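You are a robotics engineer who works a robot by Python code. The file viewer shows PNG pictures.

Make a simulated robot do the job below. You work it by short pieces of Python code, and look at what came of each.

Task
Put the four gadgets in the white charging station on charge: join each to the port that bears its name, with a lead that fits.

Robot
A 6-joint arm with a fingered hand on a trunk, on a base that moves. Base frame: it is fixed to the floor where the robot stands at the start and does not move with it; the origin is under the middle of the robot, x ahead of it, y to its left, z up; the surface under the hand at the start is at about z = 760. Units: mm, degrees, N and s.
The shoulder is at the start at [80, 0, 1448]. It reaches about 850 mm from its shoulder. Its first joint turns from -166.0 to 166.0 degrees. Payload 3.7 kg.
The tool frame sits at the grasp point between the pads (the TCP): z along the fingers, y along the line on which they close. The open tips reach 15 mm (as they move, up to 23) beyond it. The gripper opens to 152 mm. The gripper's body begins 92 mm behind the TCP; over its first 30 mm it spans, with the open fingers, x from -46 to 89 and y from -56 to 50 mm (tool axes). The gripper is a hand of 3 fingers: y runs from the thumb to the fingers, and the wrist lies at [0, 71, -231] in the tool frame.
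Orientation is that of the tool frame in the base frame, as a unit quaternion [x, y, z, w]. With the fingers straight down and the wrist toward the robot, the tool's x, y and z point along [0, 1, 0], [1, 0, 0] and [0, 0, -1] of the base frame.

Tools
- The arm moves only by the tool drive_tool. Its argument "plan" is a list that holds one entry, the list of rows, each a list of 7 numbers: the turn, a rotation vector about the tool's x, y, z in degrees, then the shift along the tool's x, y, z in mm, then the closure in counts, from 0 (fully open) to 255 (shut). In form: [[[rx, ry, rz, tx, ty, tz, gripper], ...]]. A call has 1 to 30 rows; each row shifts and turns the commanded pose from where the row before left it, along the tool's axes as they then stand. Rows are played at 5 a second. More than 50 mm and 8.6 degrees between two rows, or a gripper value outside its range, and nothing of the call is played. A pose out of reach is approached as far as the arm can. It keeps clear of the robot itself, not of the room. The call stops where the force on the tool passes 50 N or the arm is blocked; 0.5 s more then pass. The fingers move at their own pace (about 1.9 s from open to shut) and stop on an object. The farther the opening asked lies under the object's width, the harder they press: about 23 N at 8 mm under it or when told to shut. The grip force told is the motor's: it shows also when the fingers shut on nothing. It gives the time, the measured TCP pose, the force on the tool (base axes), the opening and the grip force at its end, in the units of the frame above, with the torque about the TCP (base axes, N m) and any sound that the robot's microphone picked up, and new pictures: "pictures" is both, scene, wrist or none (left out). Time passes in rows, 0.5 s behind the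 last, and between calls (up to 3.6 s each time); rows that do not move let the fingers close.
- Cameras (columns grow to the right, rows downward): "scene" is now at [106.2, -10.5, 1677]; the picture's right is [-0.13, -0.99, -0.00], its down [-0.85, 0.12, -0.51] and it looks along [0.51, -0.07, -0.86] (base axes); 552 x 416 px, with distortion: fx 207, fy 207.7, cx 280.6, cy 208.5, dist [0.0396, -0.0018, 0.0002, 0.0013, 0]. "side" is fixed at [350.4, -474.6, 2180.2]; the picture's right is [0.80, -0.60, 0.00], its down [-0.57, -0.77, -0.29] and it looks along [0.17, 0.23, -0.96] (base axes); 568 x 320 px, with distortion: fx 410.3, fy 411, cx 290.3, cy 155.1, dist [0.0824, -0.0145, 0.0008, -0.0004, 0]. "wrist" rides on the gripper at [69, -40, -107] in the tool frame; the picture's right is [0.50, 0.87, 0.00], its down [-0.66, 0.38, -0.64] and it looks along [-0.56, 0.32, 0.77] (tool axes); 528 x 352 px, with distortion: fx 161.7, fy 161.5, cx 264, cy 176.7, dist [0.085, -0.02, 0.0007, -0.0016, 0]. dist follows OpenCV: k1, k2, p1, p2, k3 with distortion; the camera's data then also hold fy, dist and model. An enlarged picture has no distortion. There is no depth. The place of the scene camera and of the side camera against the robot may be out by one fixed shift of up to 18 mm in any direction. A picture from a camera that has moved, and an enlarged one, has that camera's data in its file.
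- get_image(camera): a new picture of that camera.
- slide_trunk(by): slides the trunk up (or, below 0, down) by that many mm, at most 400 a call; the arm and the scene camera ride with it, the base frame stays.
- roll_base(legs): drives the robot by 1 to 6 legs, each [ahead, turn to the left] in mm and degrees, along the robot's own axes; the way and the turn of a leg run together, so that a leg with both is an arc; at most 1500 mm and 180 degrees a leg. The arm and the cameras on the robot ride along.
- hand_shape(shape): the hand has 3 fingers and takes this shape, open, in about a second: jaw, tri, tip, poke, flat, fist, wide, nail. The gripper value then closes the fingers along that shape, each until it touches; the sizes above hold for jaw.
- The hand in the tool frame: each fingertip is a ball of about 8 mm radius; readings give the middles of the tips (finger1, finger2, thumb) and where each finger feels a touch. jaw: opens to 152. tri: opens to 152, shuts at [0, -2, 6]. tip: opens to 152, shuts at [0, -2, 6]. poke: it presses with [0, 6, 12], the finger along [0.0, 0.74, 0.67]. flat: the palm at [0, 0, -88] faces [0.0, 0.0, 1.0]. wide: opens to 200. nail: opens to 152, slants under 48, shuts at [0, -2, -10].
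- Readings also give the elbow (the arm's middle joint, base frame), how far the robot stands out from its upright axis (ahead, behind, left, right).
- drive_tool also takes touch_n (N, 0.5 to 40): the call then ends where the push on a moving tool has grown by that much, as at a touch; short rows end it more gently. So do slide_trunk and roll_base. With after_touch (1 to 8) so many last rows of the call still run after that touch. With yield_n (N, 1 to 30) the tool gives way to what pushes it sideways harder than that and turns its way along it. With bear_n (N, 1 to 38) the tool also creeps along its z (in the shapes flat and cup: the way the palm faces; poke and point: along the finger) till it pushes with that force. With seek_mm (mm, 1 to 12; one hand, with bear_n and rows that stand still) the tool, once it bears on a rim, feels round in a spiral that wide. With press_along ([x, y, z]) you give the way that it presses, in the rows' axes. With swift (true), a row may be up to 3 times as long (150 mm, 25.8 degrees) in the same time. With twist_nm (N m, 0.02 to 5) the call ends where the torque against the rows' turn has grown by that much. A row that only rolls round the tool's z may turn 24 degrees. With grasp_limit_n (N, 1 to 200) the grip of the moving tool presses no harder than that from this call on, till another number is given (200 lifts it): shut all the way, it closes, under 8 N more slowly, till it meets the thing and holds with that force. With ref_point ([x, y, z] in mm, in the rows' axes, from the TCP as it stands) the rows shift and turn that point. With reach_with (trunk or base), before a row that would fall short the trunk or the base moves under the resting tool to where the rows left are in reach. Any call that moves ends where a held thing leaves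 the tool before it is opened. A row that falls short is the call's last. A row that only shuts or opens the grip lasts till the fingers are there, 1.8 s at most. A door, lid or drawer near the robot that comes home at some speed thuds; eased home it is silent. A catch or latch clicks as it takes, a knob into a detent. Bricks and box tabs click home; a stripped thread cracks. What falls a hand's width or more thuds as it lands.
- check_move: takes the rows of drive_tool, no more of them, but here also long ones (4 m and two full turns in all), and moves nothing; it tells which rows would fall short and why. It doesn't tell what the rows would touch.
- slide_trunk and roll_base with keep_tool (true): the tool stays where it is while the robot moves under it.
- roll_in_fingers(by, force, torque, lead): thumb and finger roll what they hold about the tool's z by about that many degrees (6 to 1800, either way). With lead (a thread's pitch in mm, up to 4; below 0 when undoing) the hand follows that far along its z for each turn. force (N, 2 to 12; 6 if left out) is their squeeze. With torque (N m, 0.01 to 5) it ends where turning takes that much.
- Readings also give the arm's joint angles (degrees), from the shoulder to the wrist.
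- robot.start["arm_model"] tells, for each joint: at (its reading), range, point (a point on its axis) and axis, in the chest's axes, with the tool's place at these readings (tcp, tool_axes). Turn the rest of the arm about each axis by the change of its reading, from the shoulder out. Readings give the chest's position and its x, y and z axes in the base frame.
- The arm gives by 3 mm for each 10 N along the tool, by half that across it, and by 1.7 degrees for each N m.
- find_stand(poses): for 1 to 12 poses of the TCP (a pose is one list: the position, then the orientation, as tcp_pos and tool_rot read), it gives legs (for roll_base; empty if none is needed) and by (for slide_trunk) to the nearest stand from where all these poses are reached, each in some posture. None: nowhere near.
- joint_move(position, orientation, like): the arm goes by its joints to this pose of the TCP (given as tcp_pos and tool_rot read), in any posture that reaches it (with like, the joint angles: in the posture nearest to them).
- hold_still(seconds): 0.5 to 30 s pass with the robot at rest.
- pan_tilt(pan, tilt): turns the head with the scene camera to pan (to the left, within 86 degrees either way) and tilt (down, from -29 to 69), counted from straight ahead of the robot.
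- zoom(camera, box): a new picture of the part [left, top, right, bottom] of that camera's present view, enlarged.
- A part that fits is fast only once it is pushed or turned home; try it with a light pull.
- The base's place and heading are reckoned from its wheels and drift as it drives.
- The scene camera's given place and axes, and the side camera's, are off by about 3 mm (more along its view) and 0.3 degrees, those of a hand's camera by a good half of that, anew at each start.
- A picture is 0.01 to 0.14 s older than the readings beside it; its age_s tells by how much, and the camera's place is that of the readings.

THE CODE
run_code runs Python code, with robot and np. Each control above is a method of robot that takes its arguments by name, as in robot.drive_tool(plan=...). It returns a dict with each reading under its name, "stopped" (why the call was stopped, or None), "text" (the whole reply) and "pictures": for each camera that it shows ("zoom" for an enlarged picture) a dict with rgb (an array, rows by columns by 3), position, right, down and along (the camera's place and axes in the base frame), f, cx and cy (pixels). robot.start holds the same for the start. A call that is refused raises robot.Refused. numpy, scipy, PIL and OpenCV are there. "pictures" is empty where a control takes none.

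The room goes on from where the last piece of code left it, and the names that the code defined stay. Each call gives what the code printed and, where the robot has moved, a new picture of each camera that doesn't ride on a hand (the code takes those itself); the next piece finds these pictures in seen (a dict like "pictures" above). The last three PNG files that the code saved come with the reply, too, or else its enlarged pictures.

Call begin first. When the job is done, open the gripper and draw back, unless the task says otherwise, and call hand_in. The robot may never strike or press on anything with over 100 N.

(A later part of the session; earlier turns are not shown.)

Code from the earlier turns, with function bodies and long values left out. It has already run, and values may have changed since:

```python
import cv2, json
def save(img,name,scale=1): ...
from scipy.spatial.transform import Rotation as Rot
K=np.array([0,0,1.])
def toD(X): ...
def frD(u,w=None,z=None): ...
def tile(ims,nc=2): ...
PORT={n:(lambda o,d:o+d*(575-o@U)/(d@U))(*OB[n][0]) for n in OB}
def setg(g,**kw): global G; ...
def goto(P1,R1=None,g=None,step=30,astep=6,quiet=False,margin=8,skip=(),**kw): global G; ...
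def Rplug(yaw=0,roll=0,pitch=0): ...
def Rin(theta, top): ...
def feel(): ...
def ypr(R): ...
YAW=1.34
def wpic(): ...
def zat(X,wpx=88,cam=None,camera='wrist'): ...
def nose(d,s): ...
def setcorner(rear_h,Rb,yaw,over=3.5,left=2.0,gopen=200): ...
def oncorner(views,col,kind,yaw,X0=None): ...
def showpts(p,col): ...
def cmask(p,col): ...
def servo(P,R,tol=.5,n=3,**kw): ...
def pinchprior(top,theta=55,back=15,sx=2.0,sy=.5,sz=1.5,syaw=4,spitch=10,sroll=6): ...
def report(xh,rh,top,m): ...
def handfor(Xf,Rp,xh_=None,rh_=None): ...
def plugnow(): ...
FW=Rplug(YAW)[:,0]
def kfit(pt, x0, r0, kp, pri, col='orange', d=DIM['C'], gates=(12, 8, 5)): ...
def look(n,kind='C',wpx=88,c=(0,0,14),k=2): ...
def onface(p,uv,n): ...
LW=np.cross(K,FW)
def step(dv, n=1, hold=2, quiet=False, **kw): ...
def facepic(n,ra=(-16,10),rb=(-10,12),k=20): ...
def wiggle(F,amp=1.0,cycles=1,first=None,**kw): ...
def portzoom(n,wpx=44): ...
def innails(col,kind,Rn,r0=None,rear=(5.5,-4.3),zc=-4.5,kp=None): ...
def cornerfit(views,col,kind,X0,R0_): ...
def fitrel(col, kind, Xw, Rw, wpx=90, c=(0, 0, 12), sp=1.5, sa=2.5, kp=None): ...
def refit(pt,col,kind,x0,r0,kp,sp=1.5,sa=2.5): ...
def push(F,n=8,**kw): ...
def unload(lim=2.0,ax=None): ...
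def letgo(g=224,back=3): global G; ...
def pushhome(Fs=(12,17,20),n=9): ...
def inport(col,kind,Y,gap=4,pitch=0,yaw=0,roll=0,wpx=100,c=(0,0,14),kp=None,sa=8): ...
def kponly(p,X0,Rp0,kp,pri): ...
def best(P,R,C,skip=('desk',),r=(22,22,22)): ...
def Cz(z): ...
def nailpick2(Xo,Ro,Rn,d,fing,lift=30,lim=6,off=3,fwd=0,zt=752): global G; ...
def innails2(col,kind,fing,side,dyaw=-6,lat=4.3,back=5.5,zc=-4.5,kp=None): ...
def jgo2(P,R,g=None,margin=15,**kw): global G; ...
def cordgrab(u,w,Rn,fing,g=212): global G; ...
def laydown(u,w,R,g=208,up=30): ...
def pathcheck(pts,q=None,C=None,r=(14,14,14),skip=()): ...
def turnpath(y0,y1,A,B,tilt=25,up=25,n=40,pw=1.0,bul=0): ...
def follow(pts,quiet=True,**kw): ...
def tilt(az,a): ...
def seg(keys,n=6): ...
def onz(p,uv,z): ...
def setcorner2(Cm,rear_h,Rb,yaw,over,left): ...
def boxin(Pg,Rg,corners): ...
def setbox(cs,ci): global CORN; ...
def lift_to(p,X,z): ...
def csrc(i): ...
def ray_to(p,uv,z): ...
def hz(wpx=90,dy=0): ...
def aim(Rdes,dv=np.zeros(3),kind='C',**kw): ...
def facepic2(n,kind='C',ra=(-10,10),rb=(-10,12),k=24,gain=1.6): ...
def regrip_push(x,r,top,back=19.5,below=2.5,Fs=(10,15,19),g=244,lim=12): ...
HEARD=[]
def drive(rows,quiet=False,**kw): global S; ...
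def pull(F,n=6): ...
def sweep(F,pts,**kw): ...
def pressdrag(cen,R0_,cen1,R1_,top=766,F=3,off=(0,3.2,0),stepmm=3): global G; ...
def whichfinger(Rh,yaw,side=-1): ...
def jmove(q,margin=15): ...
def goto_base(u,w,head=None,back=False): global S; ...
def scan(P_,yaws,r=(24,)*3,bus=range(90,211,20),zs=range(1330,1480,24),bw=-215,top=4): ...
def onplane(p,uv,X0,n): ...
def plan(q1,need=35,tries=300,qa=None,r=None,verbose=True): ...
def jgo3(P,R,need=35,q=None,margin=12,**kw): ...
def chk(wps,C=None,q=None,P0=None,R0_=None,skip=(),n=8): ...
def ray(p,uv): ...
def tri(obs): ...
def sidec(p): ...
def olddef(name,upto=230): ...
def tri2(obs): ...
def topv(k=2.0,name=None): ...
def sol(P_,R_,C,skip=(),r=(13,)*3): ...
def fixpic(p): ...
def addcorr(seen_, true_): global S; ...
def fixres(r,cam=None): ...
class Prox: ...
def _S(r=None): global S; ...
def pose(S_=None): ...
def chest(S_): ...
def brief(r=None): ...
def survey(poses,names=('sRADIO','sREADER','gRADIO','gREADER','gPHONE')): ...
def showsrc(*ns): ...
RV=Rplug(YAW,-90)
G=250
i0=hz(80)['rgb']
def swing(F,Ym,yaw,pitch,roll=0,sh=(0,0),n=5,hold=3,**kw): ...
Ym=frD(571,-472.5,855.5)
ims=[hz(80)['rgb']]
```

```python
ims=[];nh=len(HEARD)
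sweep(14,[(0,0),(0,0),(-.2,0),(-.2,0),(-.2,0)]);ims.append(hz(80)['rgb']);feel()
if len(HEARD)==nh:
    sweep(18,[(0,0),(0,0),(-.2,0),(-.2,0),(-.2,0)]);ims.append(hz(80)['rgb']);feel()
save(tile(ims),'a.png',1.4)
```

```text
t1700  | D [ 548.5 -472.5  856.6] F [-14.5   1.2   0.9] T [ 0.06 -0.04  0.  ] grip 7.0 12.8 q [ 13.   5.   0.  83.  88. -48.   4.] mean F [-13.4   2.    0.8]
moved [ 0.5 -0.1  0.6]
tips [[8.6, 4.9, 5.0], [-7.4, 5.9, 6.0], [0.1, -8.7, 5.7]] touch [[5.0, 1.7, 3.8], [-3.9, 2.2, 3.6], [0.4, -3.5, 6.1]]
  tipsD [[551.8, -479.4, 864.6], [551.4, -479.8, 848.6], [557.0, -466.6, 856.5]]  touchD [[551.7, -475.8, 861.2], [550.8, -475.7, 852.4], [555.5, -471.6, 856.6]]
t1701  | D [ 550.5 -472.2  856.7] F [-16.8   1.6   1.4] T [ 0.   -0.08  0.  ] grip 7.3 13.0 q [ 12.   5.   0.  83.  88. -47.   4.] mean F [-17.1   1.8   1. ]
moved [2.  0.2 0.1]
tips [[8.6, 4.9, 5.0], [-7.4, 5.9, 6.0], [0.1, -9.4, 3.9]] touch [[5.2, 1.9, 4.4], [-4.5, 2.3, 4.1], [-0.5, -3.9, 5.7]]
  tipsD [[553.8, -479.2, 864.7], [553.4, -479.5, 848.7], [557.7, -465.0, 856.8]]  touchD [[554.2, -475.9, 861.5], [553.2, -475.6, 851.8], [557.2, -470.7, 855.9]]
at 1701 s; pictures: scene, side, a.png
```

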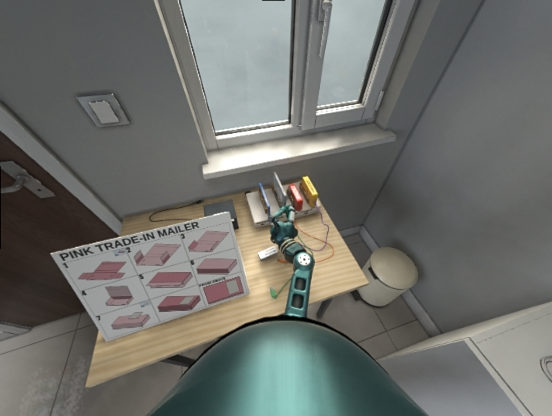

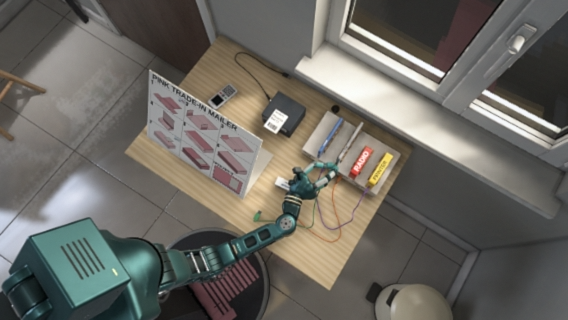

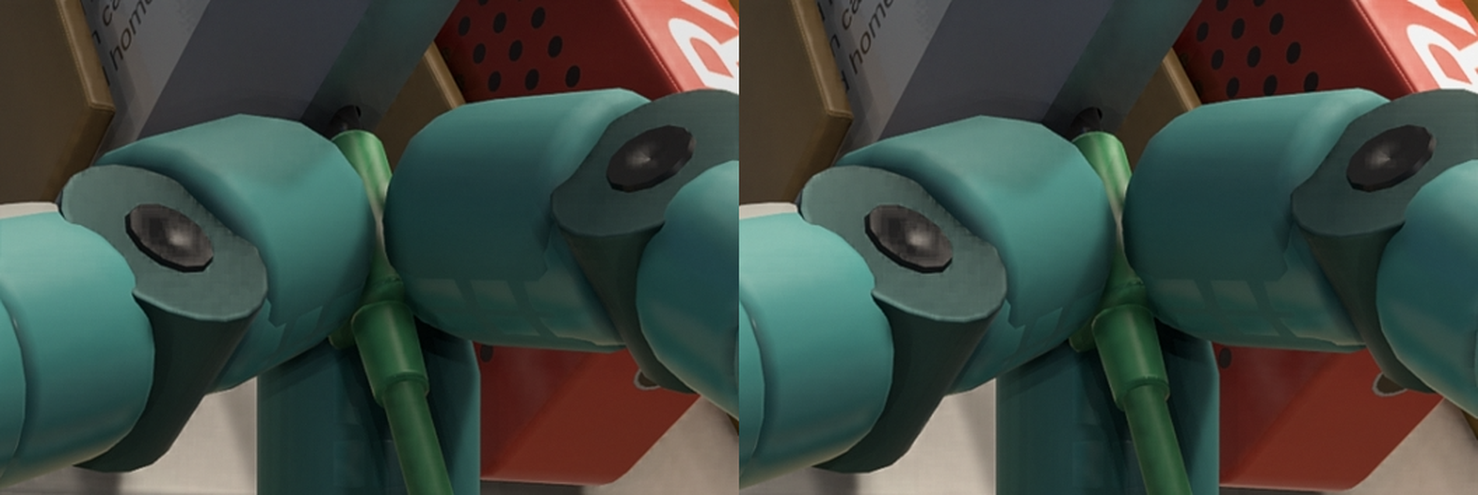

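```python
pz_a=hz(80)
letgo(222,2)
setg(210);step(-3*FW,2,2,True)
P,R=pose()
pa=zat(Ym-3*FW,44)
def bright(im,g=2.2): return np.clip((im/255.)**.7*255*g/1.5,0,255).astype(np.uint8)
c0=cv2.resize(i0[40:160,170:290],None,fx=5,fy=5,interpolation=cv2.INTER_CUBIC)
c1=cv2.resize(pz_a['rgb'][40:160,190:310],None,fx=5,fy=5,interpolation=cv2.INTER_CUBIC)
save(bright(tile([c0,c1])),'a.png')
save(bright(pa['rgb']),'b.png',2)
sz=zat(PORT['gREADER']-8*FW,40,camera='side');save(sz['rgb'],'c.png',2)
```

```text
F [-1.1 -0.1 -0.8]
t1709  | D [ 546.5 -473.6  856.5] F [ 0.5 -0.2  0.1] T [-0.03 -0.01  0.03] grip 19.0 0.0 q [ 13.   4.   0.  84.  88. -48.   4.] mean F [-0.2 -0.2 -0.4]
tips [[16.5, 9.6, 5.2], [-17.0, 8.8, 5.7], [-0.6, -17.5, 6.4]] touch None
  tipsD [[548.7, -485.3, 872.3], [547.4, -482.9, 838.9], [558.9, -459.7, 855.9]]  touchD []
at 1710 s; pictures: scene, side, a.png, b.png, c.png
```

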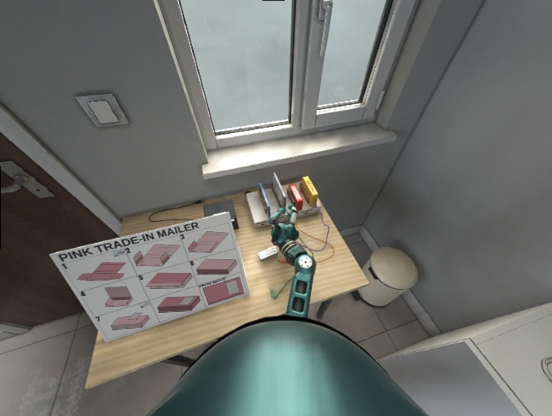

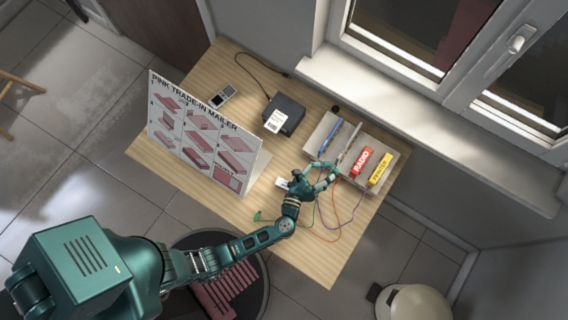

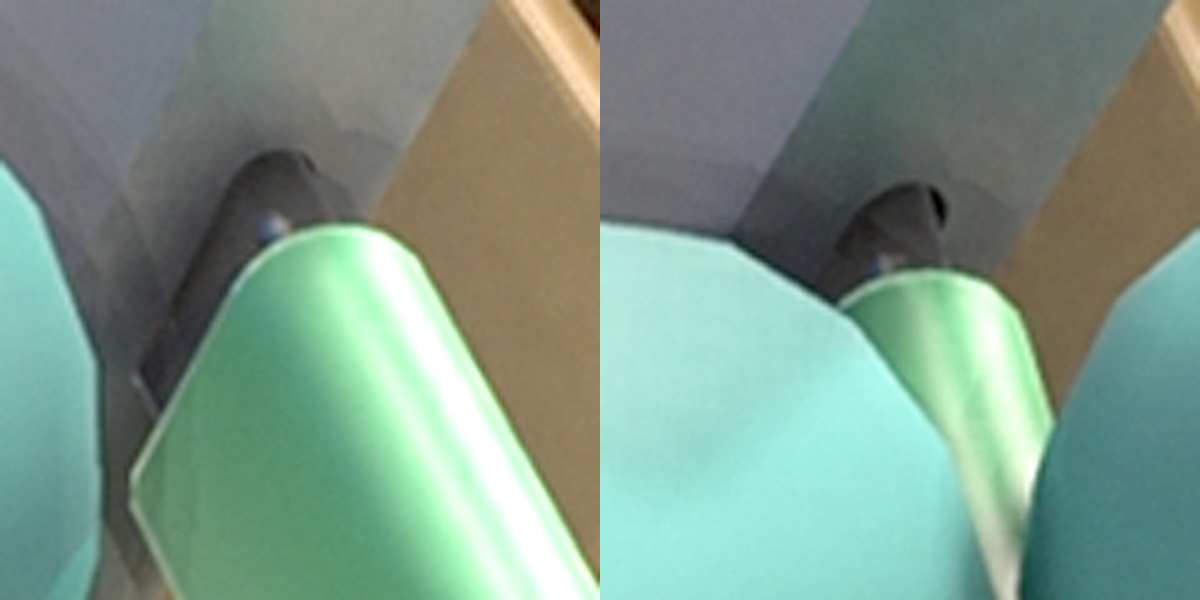

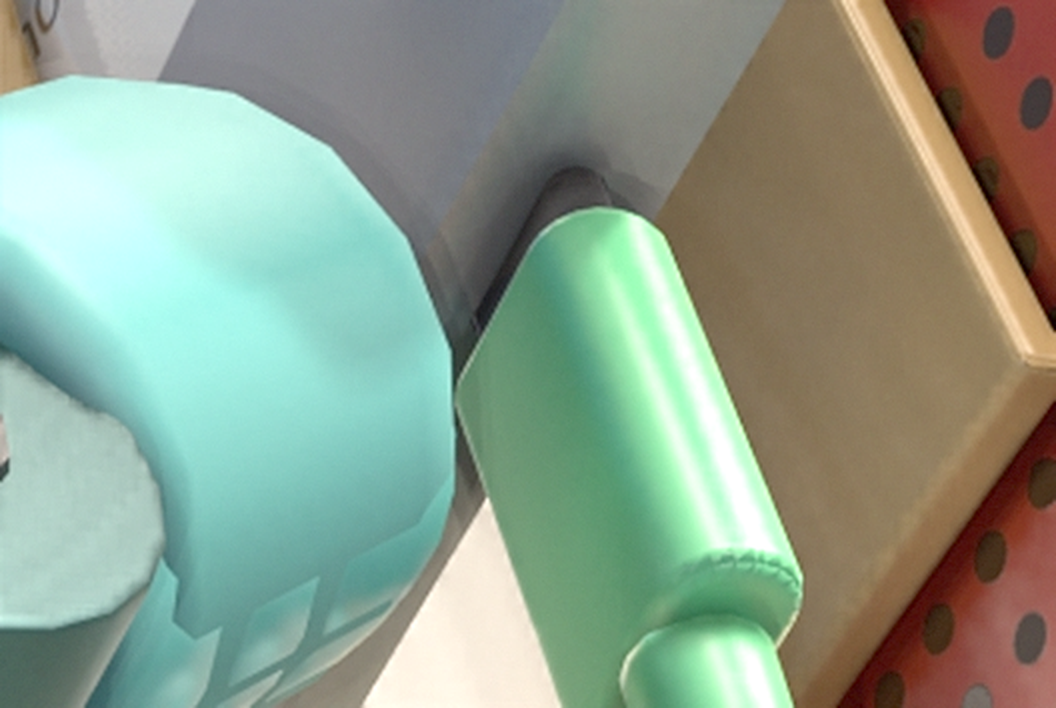

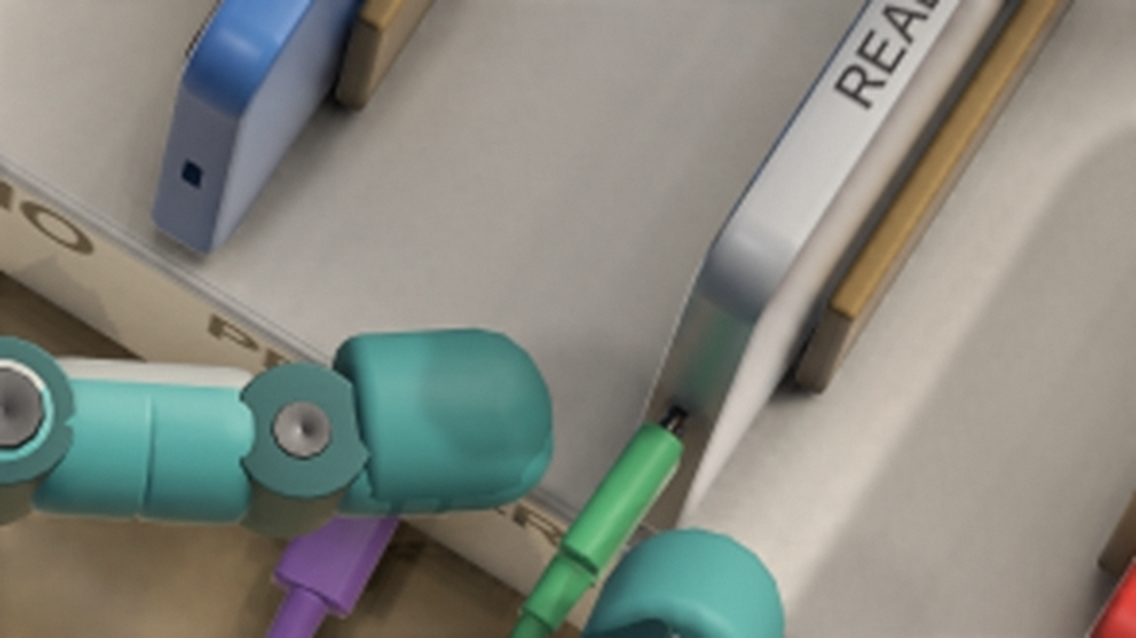

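```python
P,R=pose()
x,r,pt,im=fitrel('green','C',frD(571.5,-472.8,856)-3.5*FW,RV,sp=1.5,sa=4)
Xw=P+R@x;print('front',toD(Xw),ypr(R@r))
def axpose(Xw,theta,top,roll,back=19,side=0):
    # hand axis through the plug's centre line, fingertip plane 'back' behind the body's front
    Rh=Rplug(YAW,roll)@Rin(theta,top);Rp_=Rplug(YAW,roll)
    return Xw+Rp_@np.array([-back,0,side])-Rh@np.array([0,0,5.]),Rh
P1,R1=axpose(Xw,85,'th',-90,back=22)
chk([(P1,R1)],skip=('reader',))
goto(P1,R1,step=4,astep=3,margin=0,skip=('reader',),touch_n=2.5)
x,r,pt,im=fitrel('green','C',Xw,RV,sp=1.5,sa=3);save(im,'a.png');P,R=pose()
print('axis pt in plug frame',r.T@(np.array([0,0,5.])-x),'ypr',ypr(R@r),'front',toD(P+R@x));save(wpic()['rgb'],'b.png',2)
```

```text
front [ 568.13 -472.25  855.63] [  0.88   0.83 -93.86]
[ 541. -472.  856.] [ 23  13   0  69  92 -77  -8] m 38 jump 4 (22.9, 'phone', 'th')
t1712  | D [ 541.1 -471.3  855.9] F [-0.8 -0.8  0.3] T [0.   0.   0.06] grip 26.0 0.0 q [ 23.  13.   0.  70.  92. -76.  -7.] 
axis pt in plug frame [-22.    -1.49  -0.36] ypr [ -0.85   0.59 -93.53] front [ 568.15 -471.7   854.58]
at 1715 s; pictures: scene, side, a.png, b.png
```

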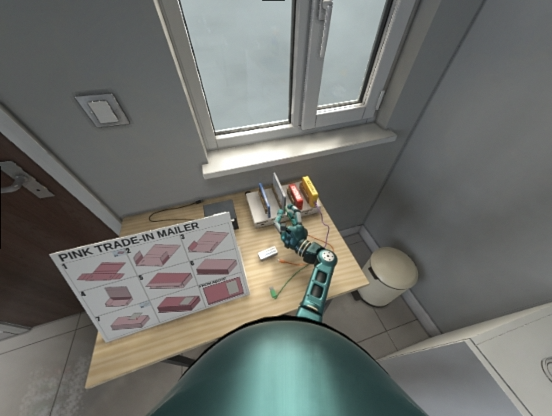

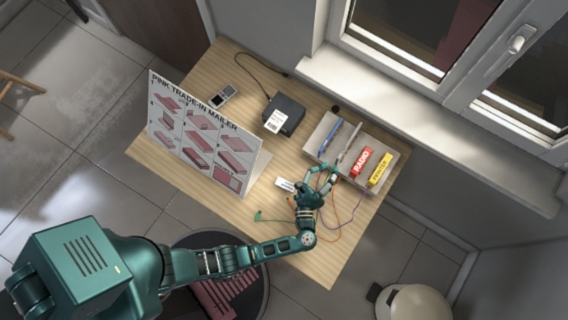

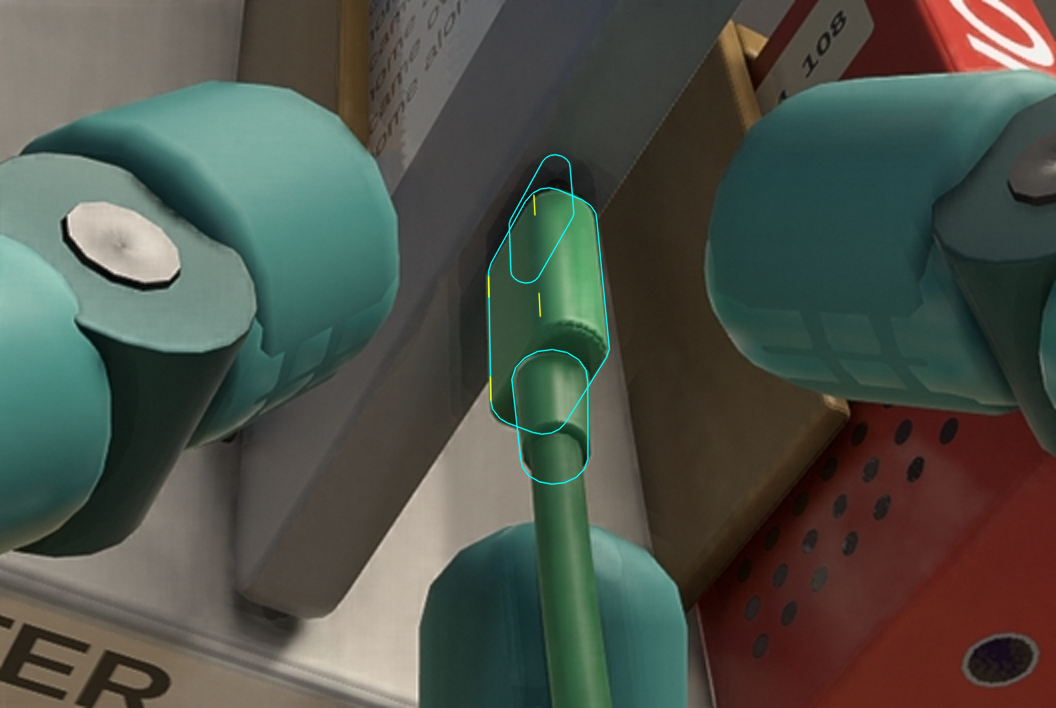

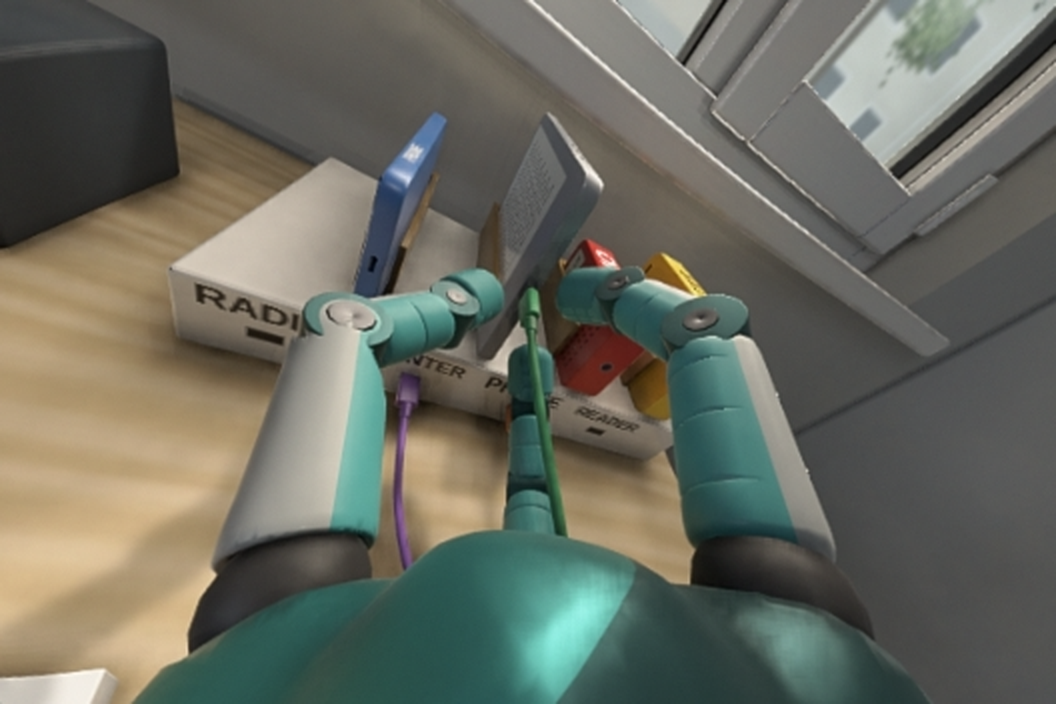

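```python
step(3.8*FW-1.2*K+.3*LW,3,2,True,touch_n=2.5)
i0=hz(80)['rgb']
setg(255,grasp_limit_n=13);drive([[0,0,0,0,0,0,G]]*6);feel()
i1=hz(80)['rgb']
nh=len(HEARD)
sweep(10,[(0,0)]*5);i2=hz(80)['rgb'];feel()
save(tile([i0,i1,i2]),'a.png',1.3)
```

```text
t1722  | D [ 545.3 -471.2  854. ] F [ 1.4 -1.7  0.4] T [ 0.01 -0.   -0.01] grip 3.0 13.0 q [ 23.  13.   0.  68.  92. -76.  -8.] mean F [ 0.7 -0.7  0.4]
tips [[8.7, 4.6, 6.3], [-8.7, 5.4, 6.0], [0.8, -8.4, 5.7]] touch [[4.4, 1.1, 6.1], [-5.2, 1.3, 6.3], [-0.6, -4.4, 5.2]]
  tipsD [[551.3, -476.2, 862.6], [550.8, -476.9, 845.2], [551.5, -463.2, 854.8]]  touchD [[551.3, -472.7, 858.4], [551.4, -472.9, 848.8], [550.7, -467.1, 853.4]]
t1724  | D [ 546.9 -471.8  854.9] F [-9.7 -0.9 -0.2] T [ 0.04  0.01 -0.01] grip 3.4 13.2 q [ 22.  14.   0.  68.  92. -76.  -8.] mean F [-7.5 -0.7  0.3]
moved [ 1.7 -0.7  0.9]
tips [[8.5, 5.7, 6.5], [-8.7, 5.4, 6.0], [0.8, -8.4, 5.7]] touch [[5.5, 0.5, 6.1], [-5.7, 1.4, 6.8], [0.2, -4.2, 6.1]]
  tipsD [[553.1, -478.0, 863.3], [552.5, -477.5, 846.1], [553.2, -463.8, 855.7]]  touchD [[553.0, -472.8, 860.4], [553.6, -473.6, 849.1], [553.3, -468.0, 855.1]]
at 1724 s; pictures: scene, side, a.png
```

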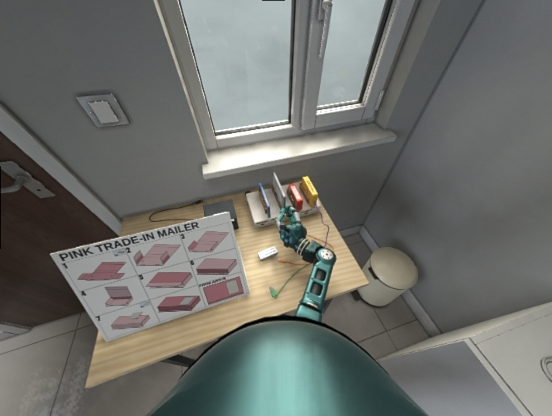

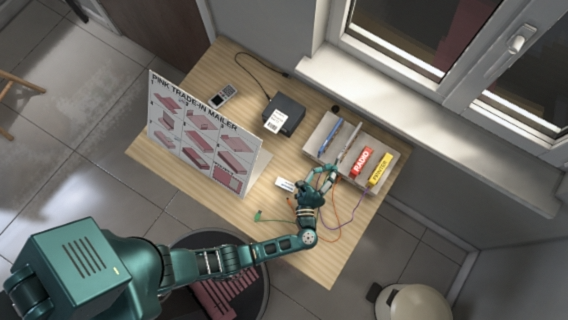

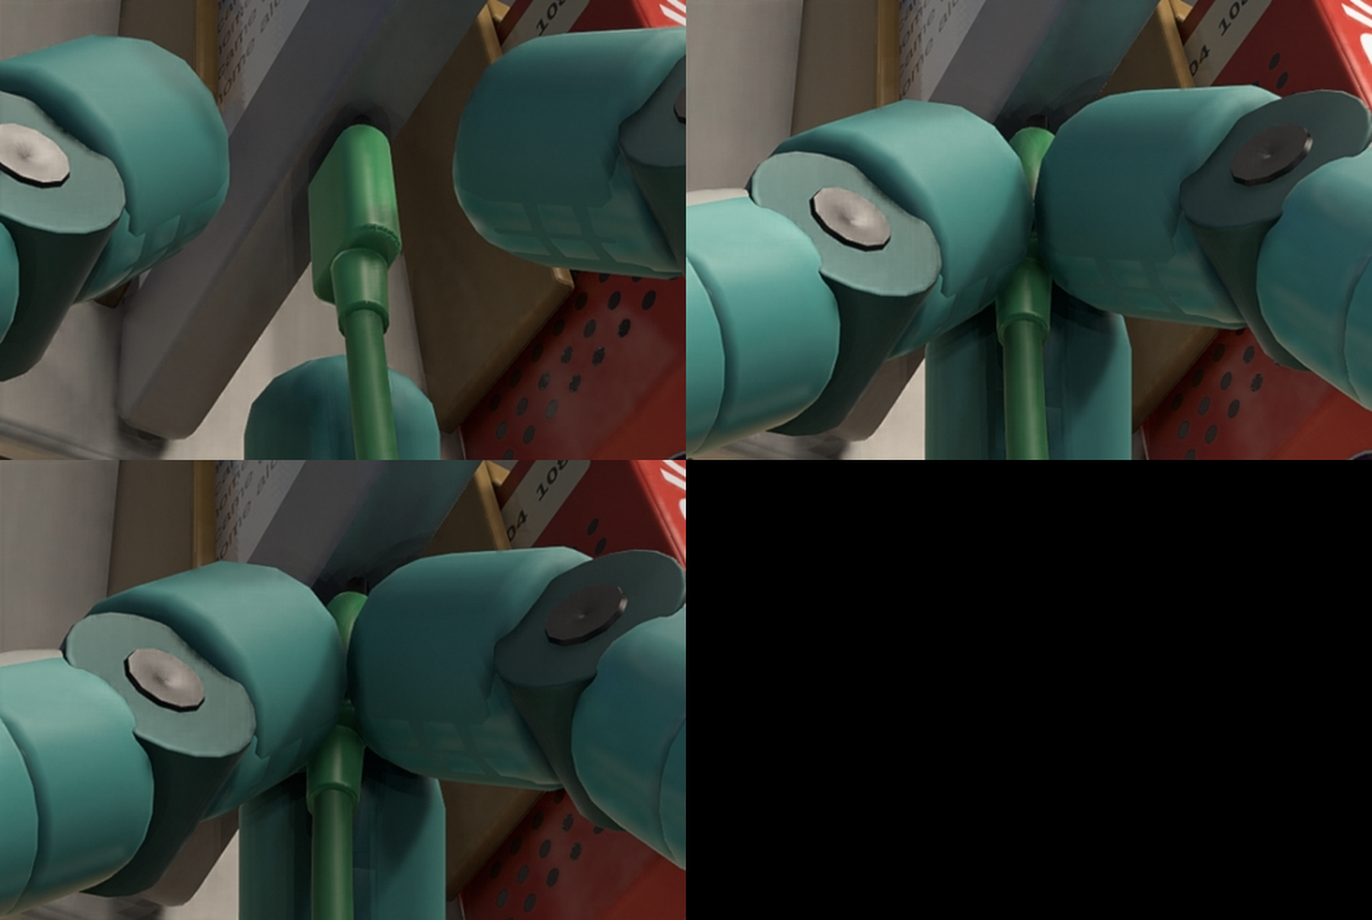

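```python
sweep(10,[(-.5,0),(-1,0),(-1.5,0),(-2,0),(-2,0),(-2,0)]);ims=[hz(80)['rgb']]
if len(HEARD)==nh: sweep(14,[(0,0)]*5);ims.append(hz(80)['rgb'])
if len(HEARD)==nh: sweep(18,[(0,0)]*5);ims.append(hz(80)['rgb'])
feel();save(tile([i0]+ims),'a.png',1.3)
```

```text
t1726  | D [ 547.  -472.6  854.9] F [-9.8 -0.2 -0.1] T [-0.01 -0.02 -0.01] grip 3.6 12.5 q [ 23.  14.   0.  67.  92. -76.  -8.] mean F [-10.3  -0.5   0.3]
moved [ 0.  -0.8  0. ]
t1728  | D [ 547.1 -471.2  855.5] F [-14.4  -0.2   1. ] T [ 0.02 -0.04  0.01] grip 3.9 12.9 q [ 23.  14.   0.  67.  92. -76.  -8.] mean F [-12.7  -0.1   0.7]
moved [0.1 1.4 0.6]
t1729  | D [ 548.8 -473.5  853.9] F [-17.4   0.    1.6] T [ 0.04 -0.08  0.01] grip 3.6 12.7 q [ 22.  15.   0.  66.  92. -76.  -9.] mean F [-16.1  -0.5   1.2]
moved [ 1.7 -2.3 -1.6]
tips [[8.5, 5.7, 6.5], [-7.9, 4.9, 6.0], [0.8, -8.4, 5.7]] touch [[5.0, 0.6, 5.9], [-4.9, 1.0, 5.1], [0.1, -3.9, 5.4]]
  tipsD [[554.9, -479.7, 862.3], [554.4, -478.7, 845.9], [555.0, -465.5, 854.8]]  touchD [[554.6, -474.5, 858.9], [553.8, -474.8, 849.0], [554.4, -470.0, 854.0]]
at 1729 s; pictures: scene, side, a.png
```

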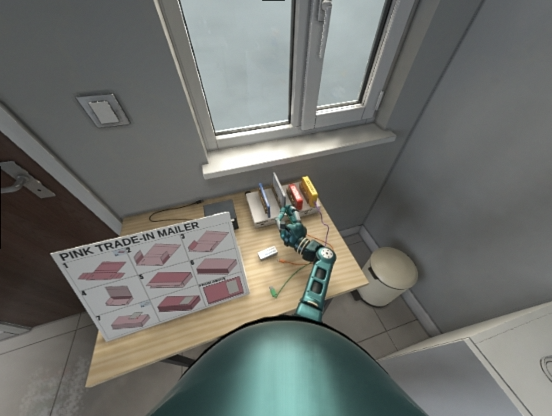

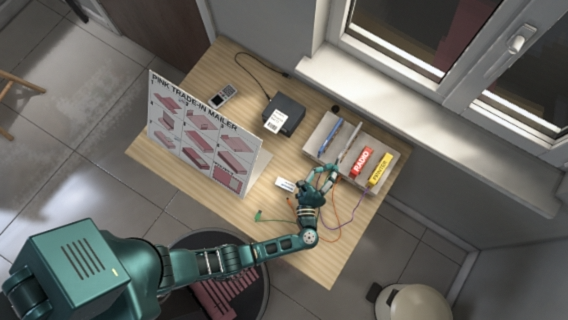

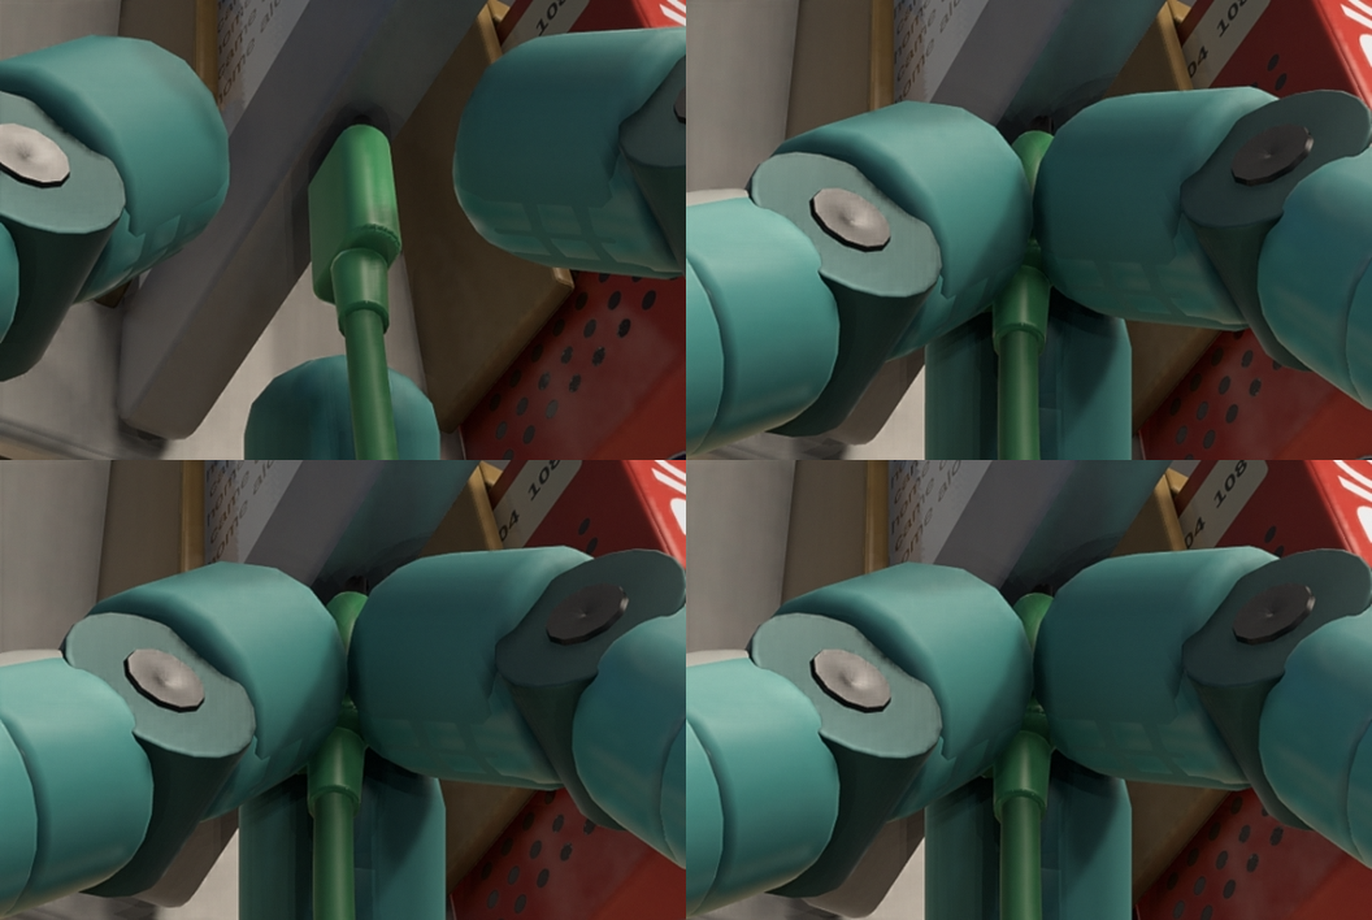

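```python
def mouth(): 
    im=hz(80)['rgb'];return bright(cv2.resize(im[40:160,210:330],None,fx=4,fy=4,interpolation=cv2.INTER_CUBIC),2.6)
ms=[mouth()]
Ym=frD(572.5,-472.8,855)
swing(10,Ym,4,0);ms.append(mouth())
if len(HEARD)==nh: sweep(18,[(0,0)]*5);ms.append(mouth())
save(tile(ms,3),'a.png');save(hz(80)['rgb'],'b.png',2)
sz=zat(PORT['gREADER']-8*FW,40,camera='side');save(sz['rgb'],'c.png',2)
```

```text
t1731  | D [ 548.5 -475.6  854. ] F [-9.8 -0.4  1.5] T [ 0.02 -0.02 -0.04] grip 3.6 12.9 q [ 24.  17.   0.  62.  92. -81. -10.] mean F [-10.2  -0.1   0.4]
moved [-0.3 -2.1  0.1]
t1733  | D [ 549.8 -475.   855.8] F [-16.8  -0.4   1.8] T [-0.   -0.01  0.04] grip 3.9 12.8 q [ 24.  18.   0.  61.  92. -81. -11.] mean F [-15.7  -0.5   1.1]
moved [1.3 0.6 1.8]
at 1733 s; pictures: scene, side, a.png, b.png, c.png
```

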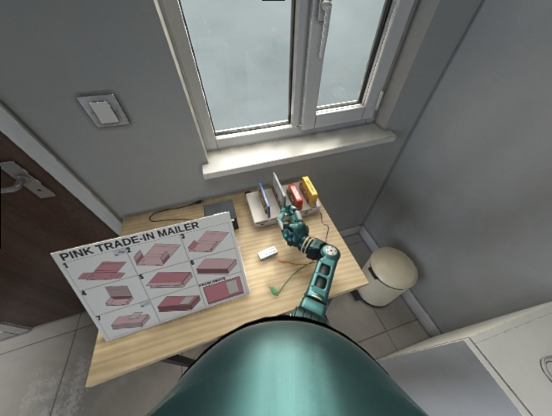

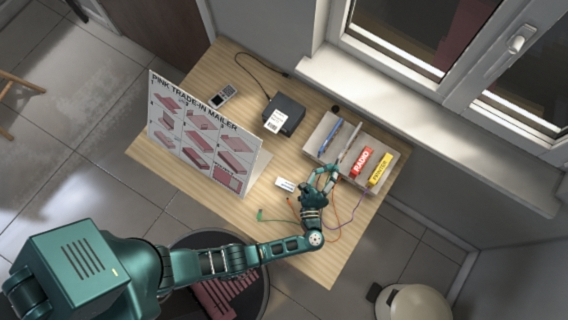

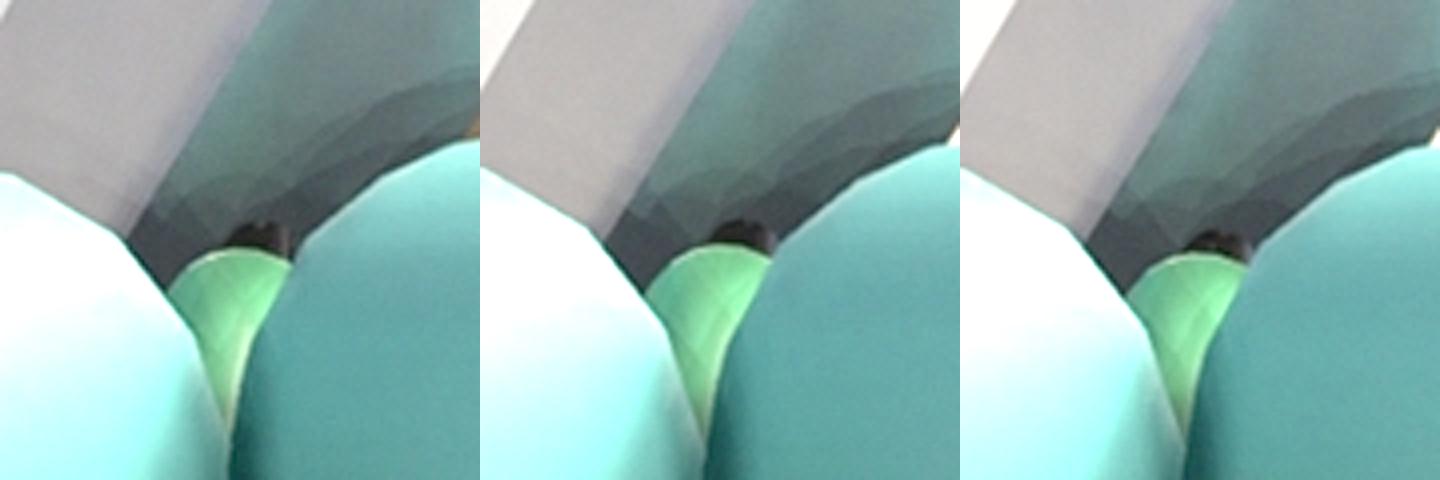

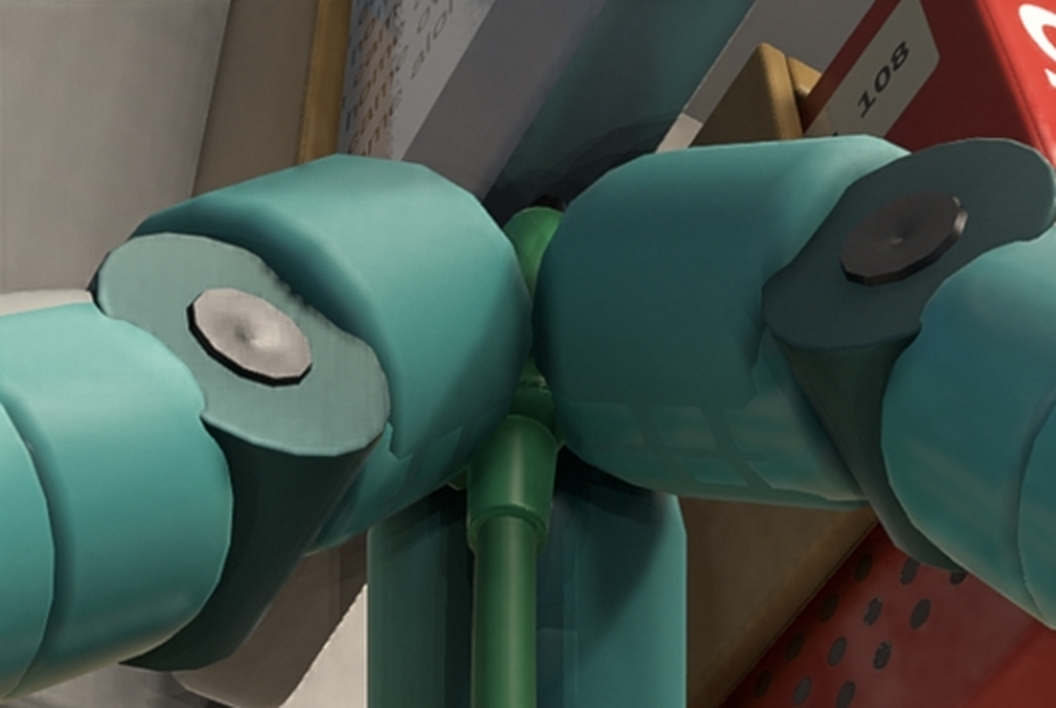

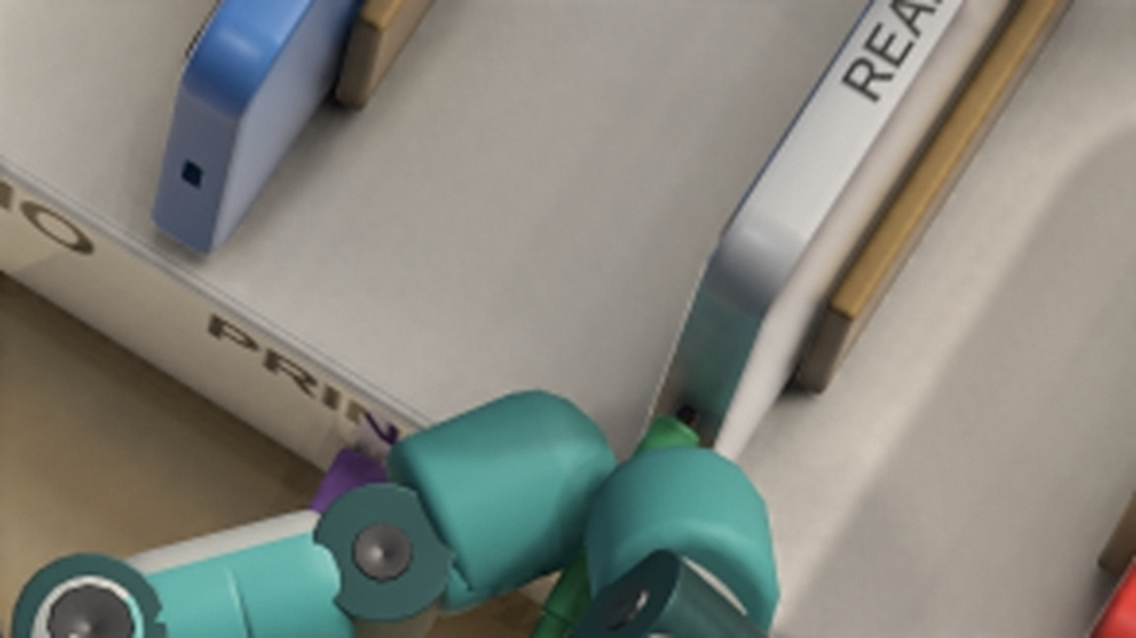

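```python
ms=[ms[-1]]
sweep(21,[(0,0)]*7);ms.append(mouth())
if len(HEARD)==nh: sweep(24,[(0,0)]*7);ms.append(mouth())
save(tile(ms,3),'a.png');save(hz(80)['rgb'],'b.png',2);feel()
sz=zat(PORT['gREADER']-8*FW,40,camera='side');save(sz['rgb'],'c.png',2)
```

```text
*** HEARD snap at 1734.9
t1735  | D [ 552.  -474.9  856.8] F [-20.7  -0.7   2.4] T [ 0.02 -0.04  0.02] grip 4.0 12.9 q [ 24.  18.   0.  61.  92. -81. -11.] mean F [-19.6  -0.7   1.5]
    {'heard': 'snap'}
moved [ 2.2 -0.   1. ]
tips [[7.9, 5.2, 4.7], [-7.9, 4.9, 6.0], [0.8, -8.4, 5.7]] touch [[5.4, 1.4, 6.0], [-3.6, 1.3, 4.8], [-0.1, -3.4, 6.3]]
  tipsD [[556.7, -480.1, 864.7], [558.0, -479.8, 848.9], [557.7, -466.5, 857.6]]  touchD [[558.0, -476.3, 862.2], [556.8, -476.2, 853.2], [558.3, -471.5, 856.7]]
at 1735 s; pictures: scene, side, a.png, b.png, c.png
```

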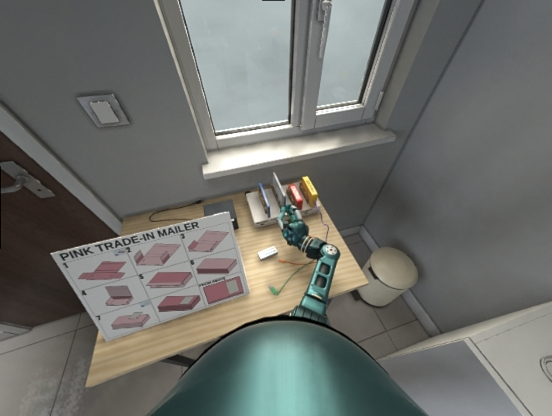

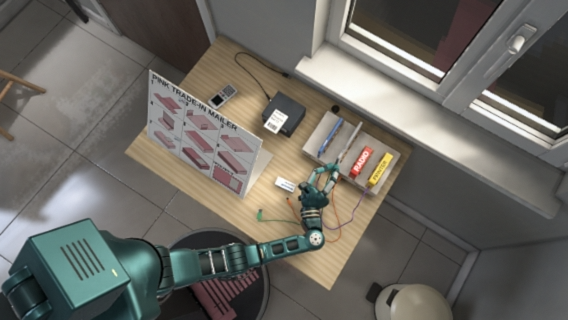

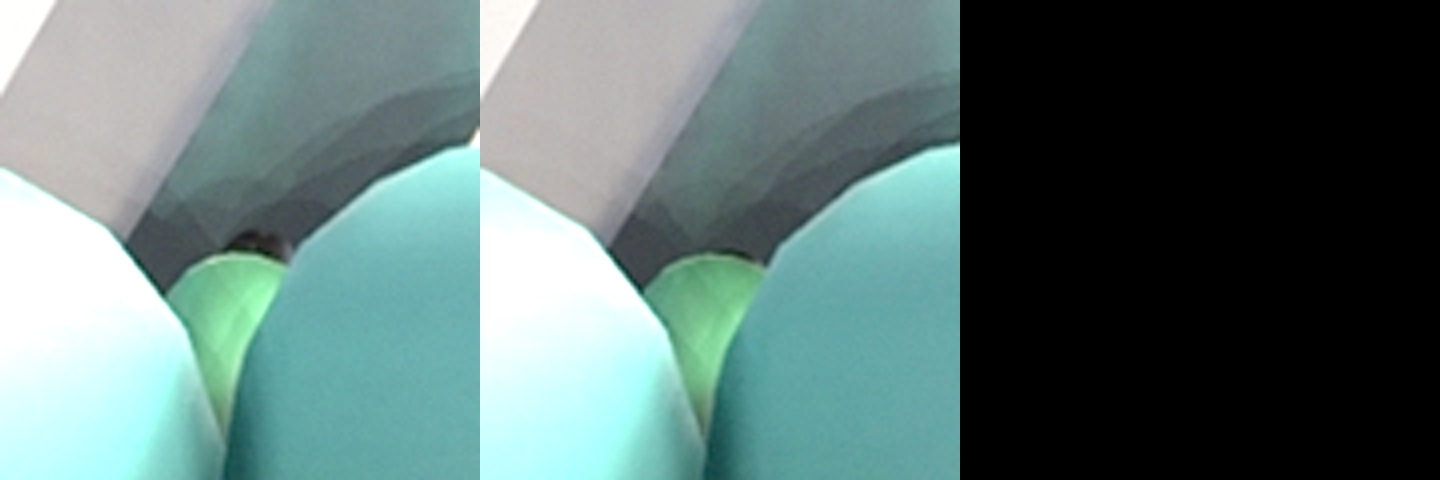

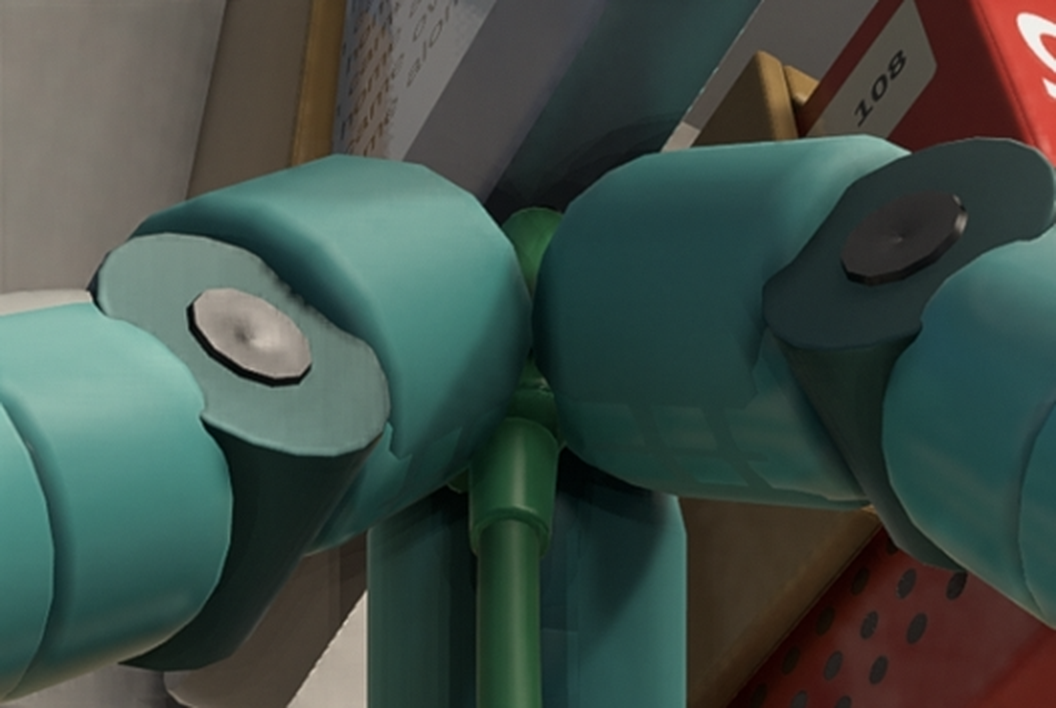

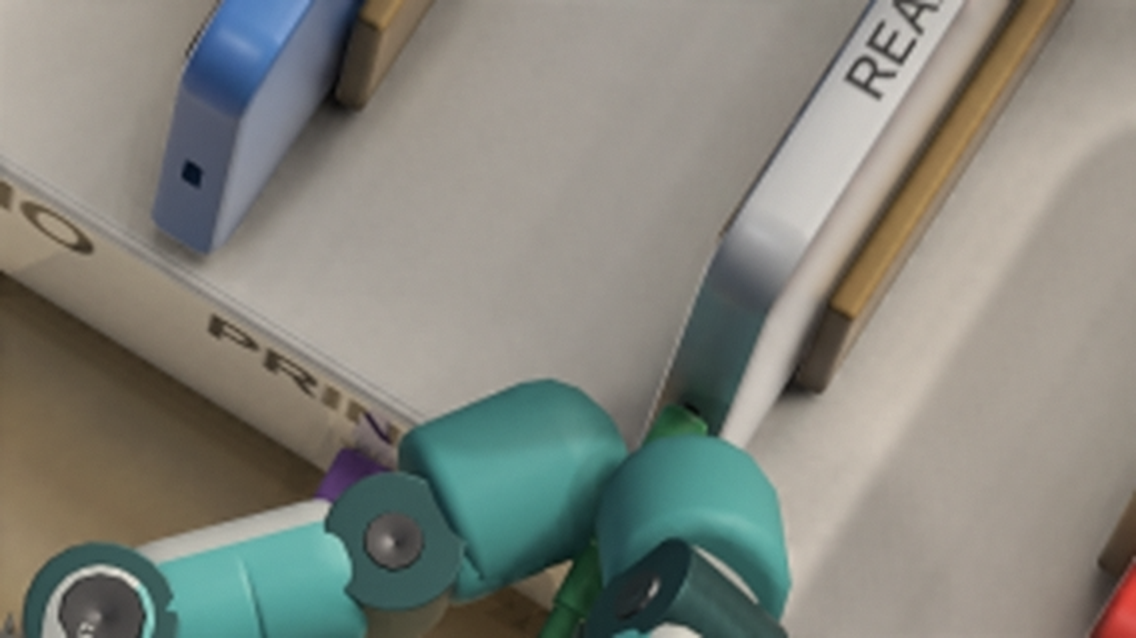

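```python
sweep(8,[(0,-.3),(0,-.6),(0,-1),(0,-1),(0,-1)])
letgo(222,2)
setg(190);step(-6*FW,2,2,True)
save(wpic()['rgb'],'b.png',2)
sz=zat(PORT['gREADER']-8*FW,40,camera='side');save(sz['rgb'],'c.png',2)
topv(2,'a.png')
```

```text
t1736  | D [ 549.5 -475.8  854.3] F [-9.2  0.1  1.1] T [0.01 0.01 0.03] grip 3.9 13.5 q [ 24.  18.   0.  62.  92. -81. -11.] mean F [-9.3 -0.   0.6]
moved [-2.5 -0.8 -2.5]
F [-1.4 -0.7  1.1]
t1740  | D [ 546.8 -475.1  851.8] F [0.1 0.5 0. ] T [-0.01  0.01 -0.02] grip 18.8 0.0 q [ 24.  17.   0.  63.  92. -81. -10.] mean F [ 0.   0.2 -0.2]
tips [[15.7, 8.2, 5.6], [-15.9, 8.8, 6.3], [-0.2, -18.3, 5.5]] touch None
  tipsD [[552.5, -483.3, 867.5], [553.0, -483.9, 835.9], [552.2, -456.8, 851.6]]  touchD []
at 1742 s; pictures: scene, side, b.png, c.png, a.png
```

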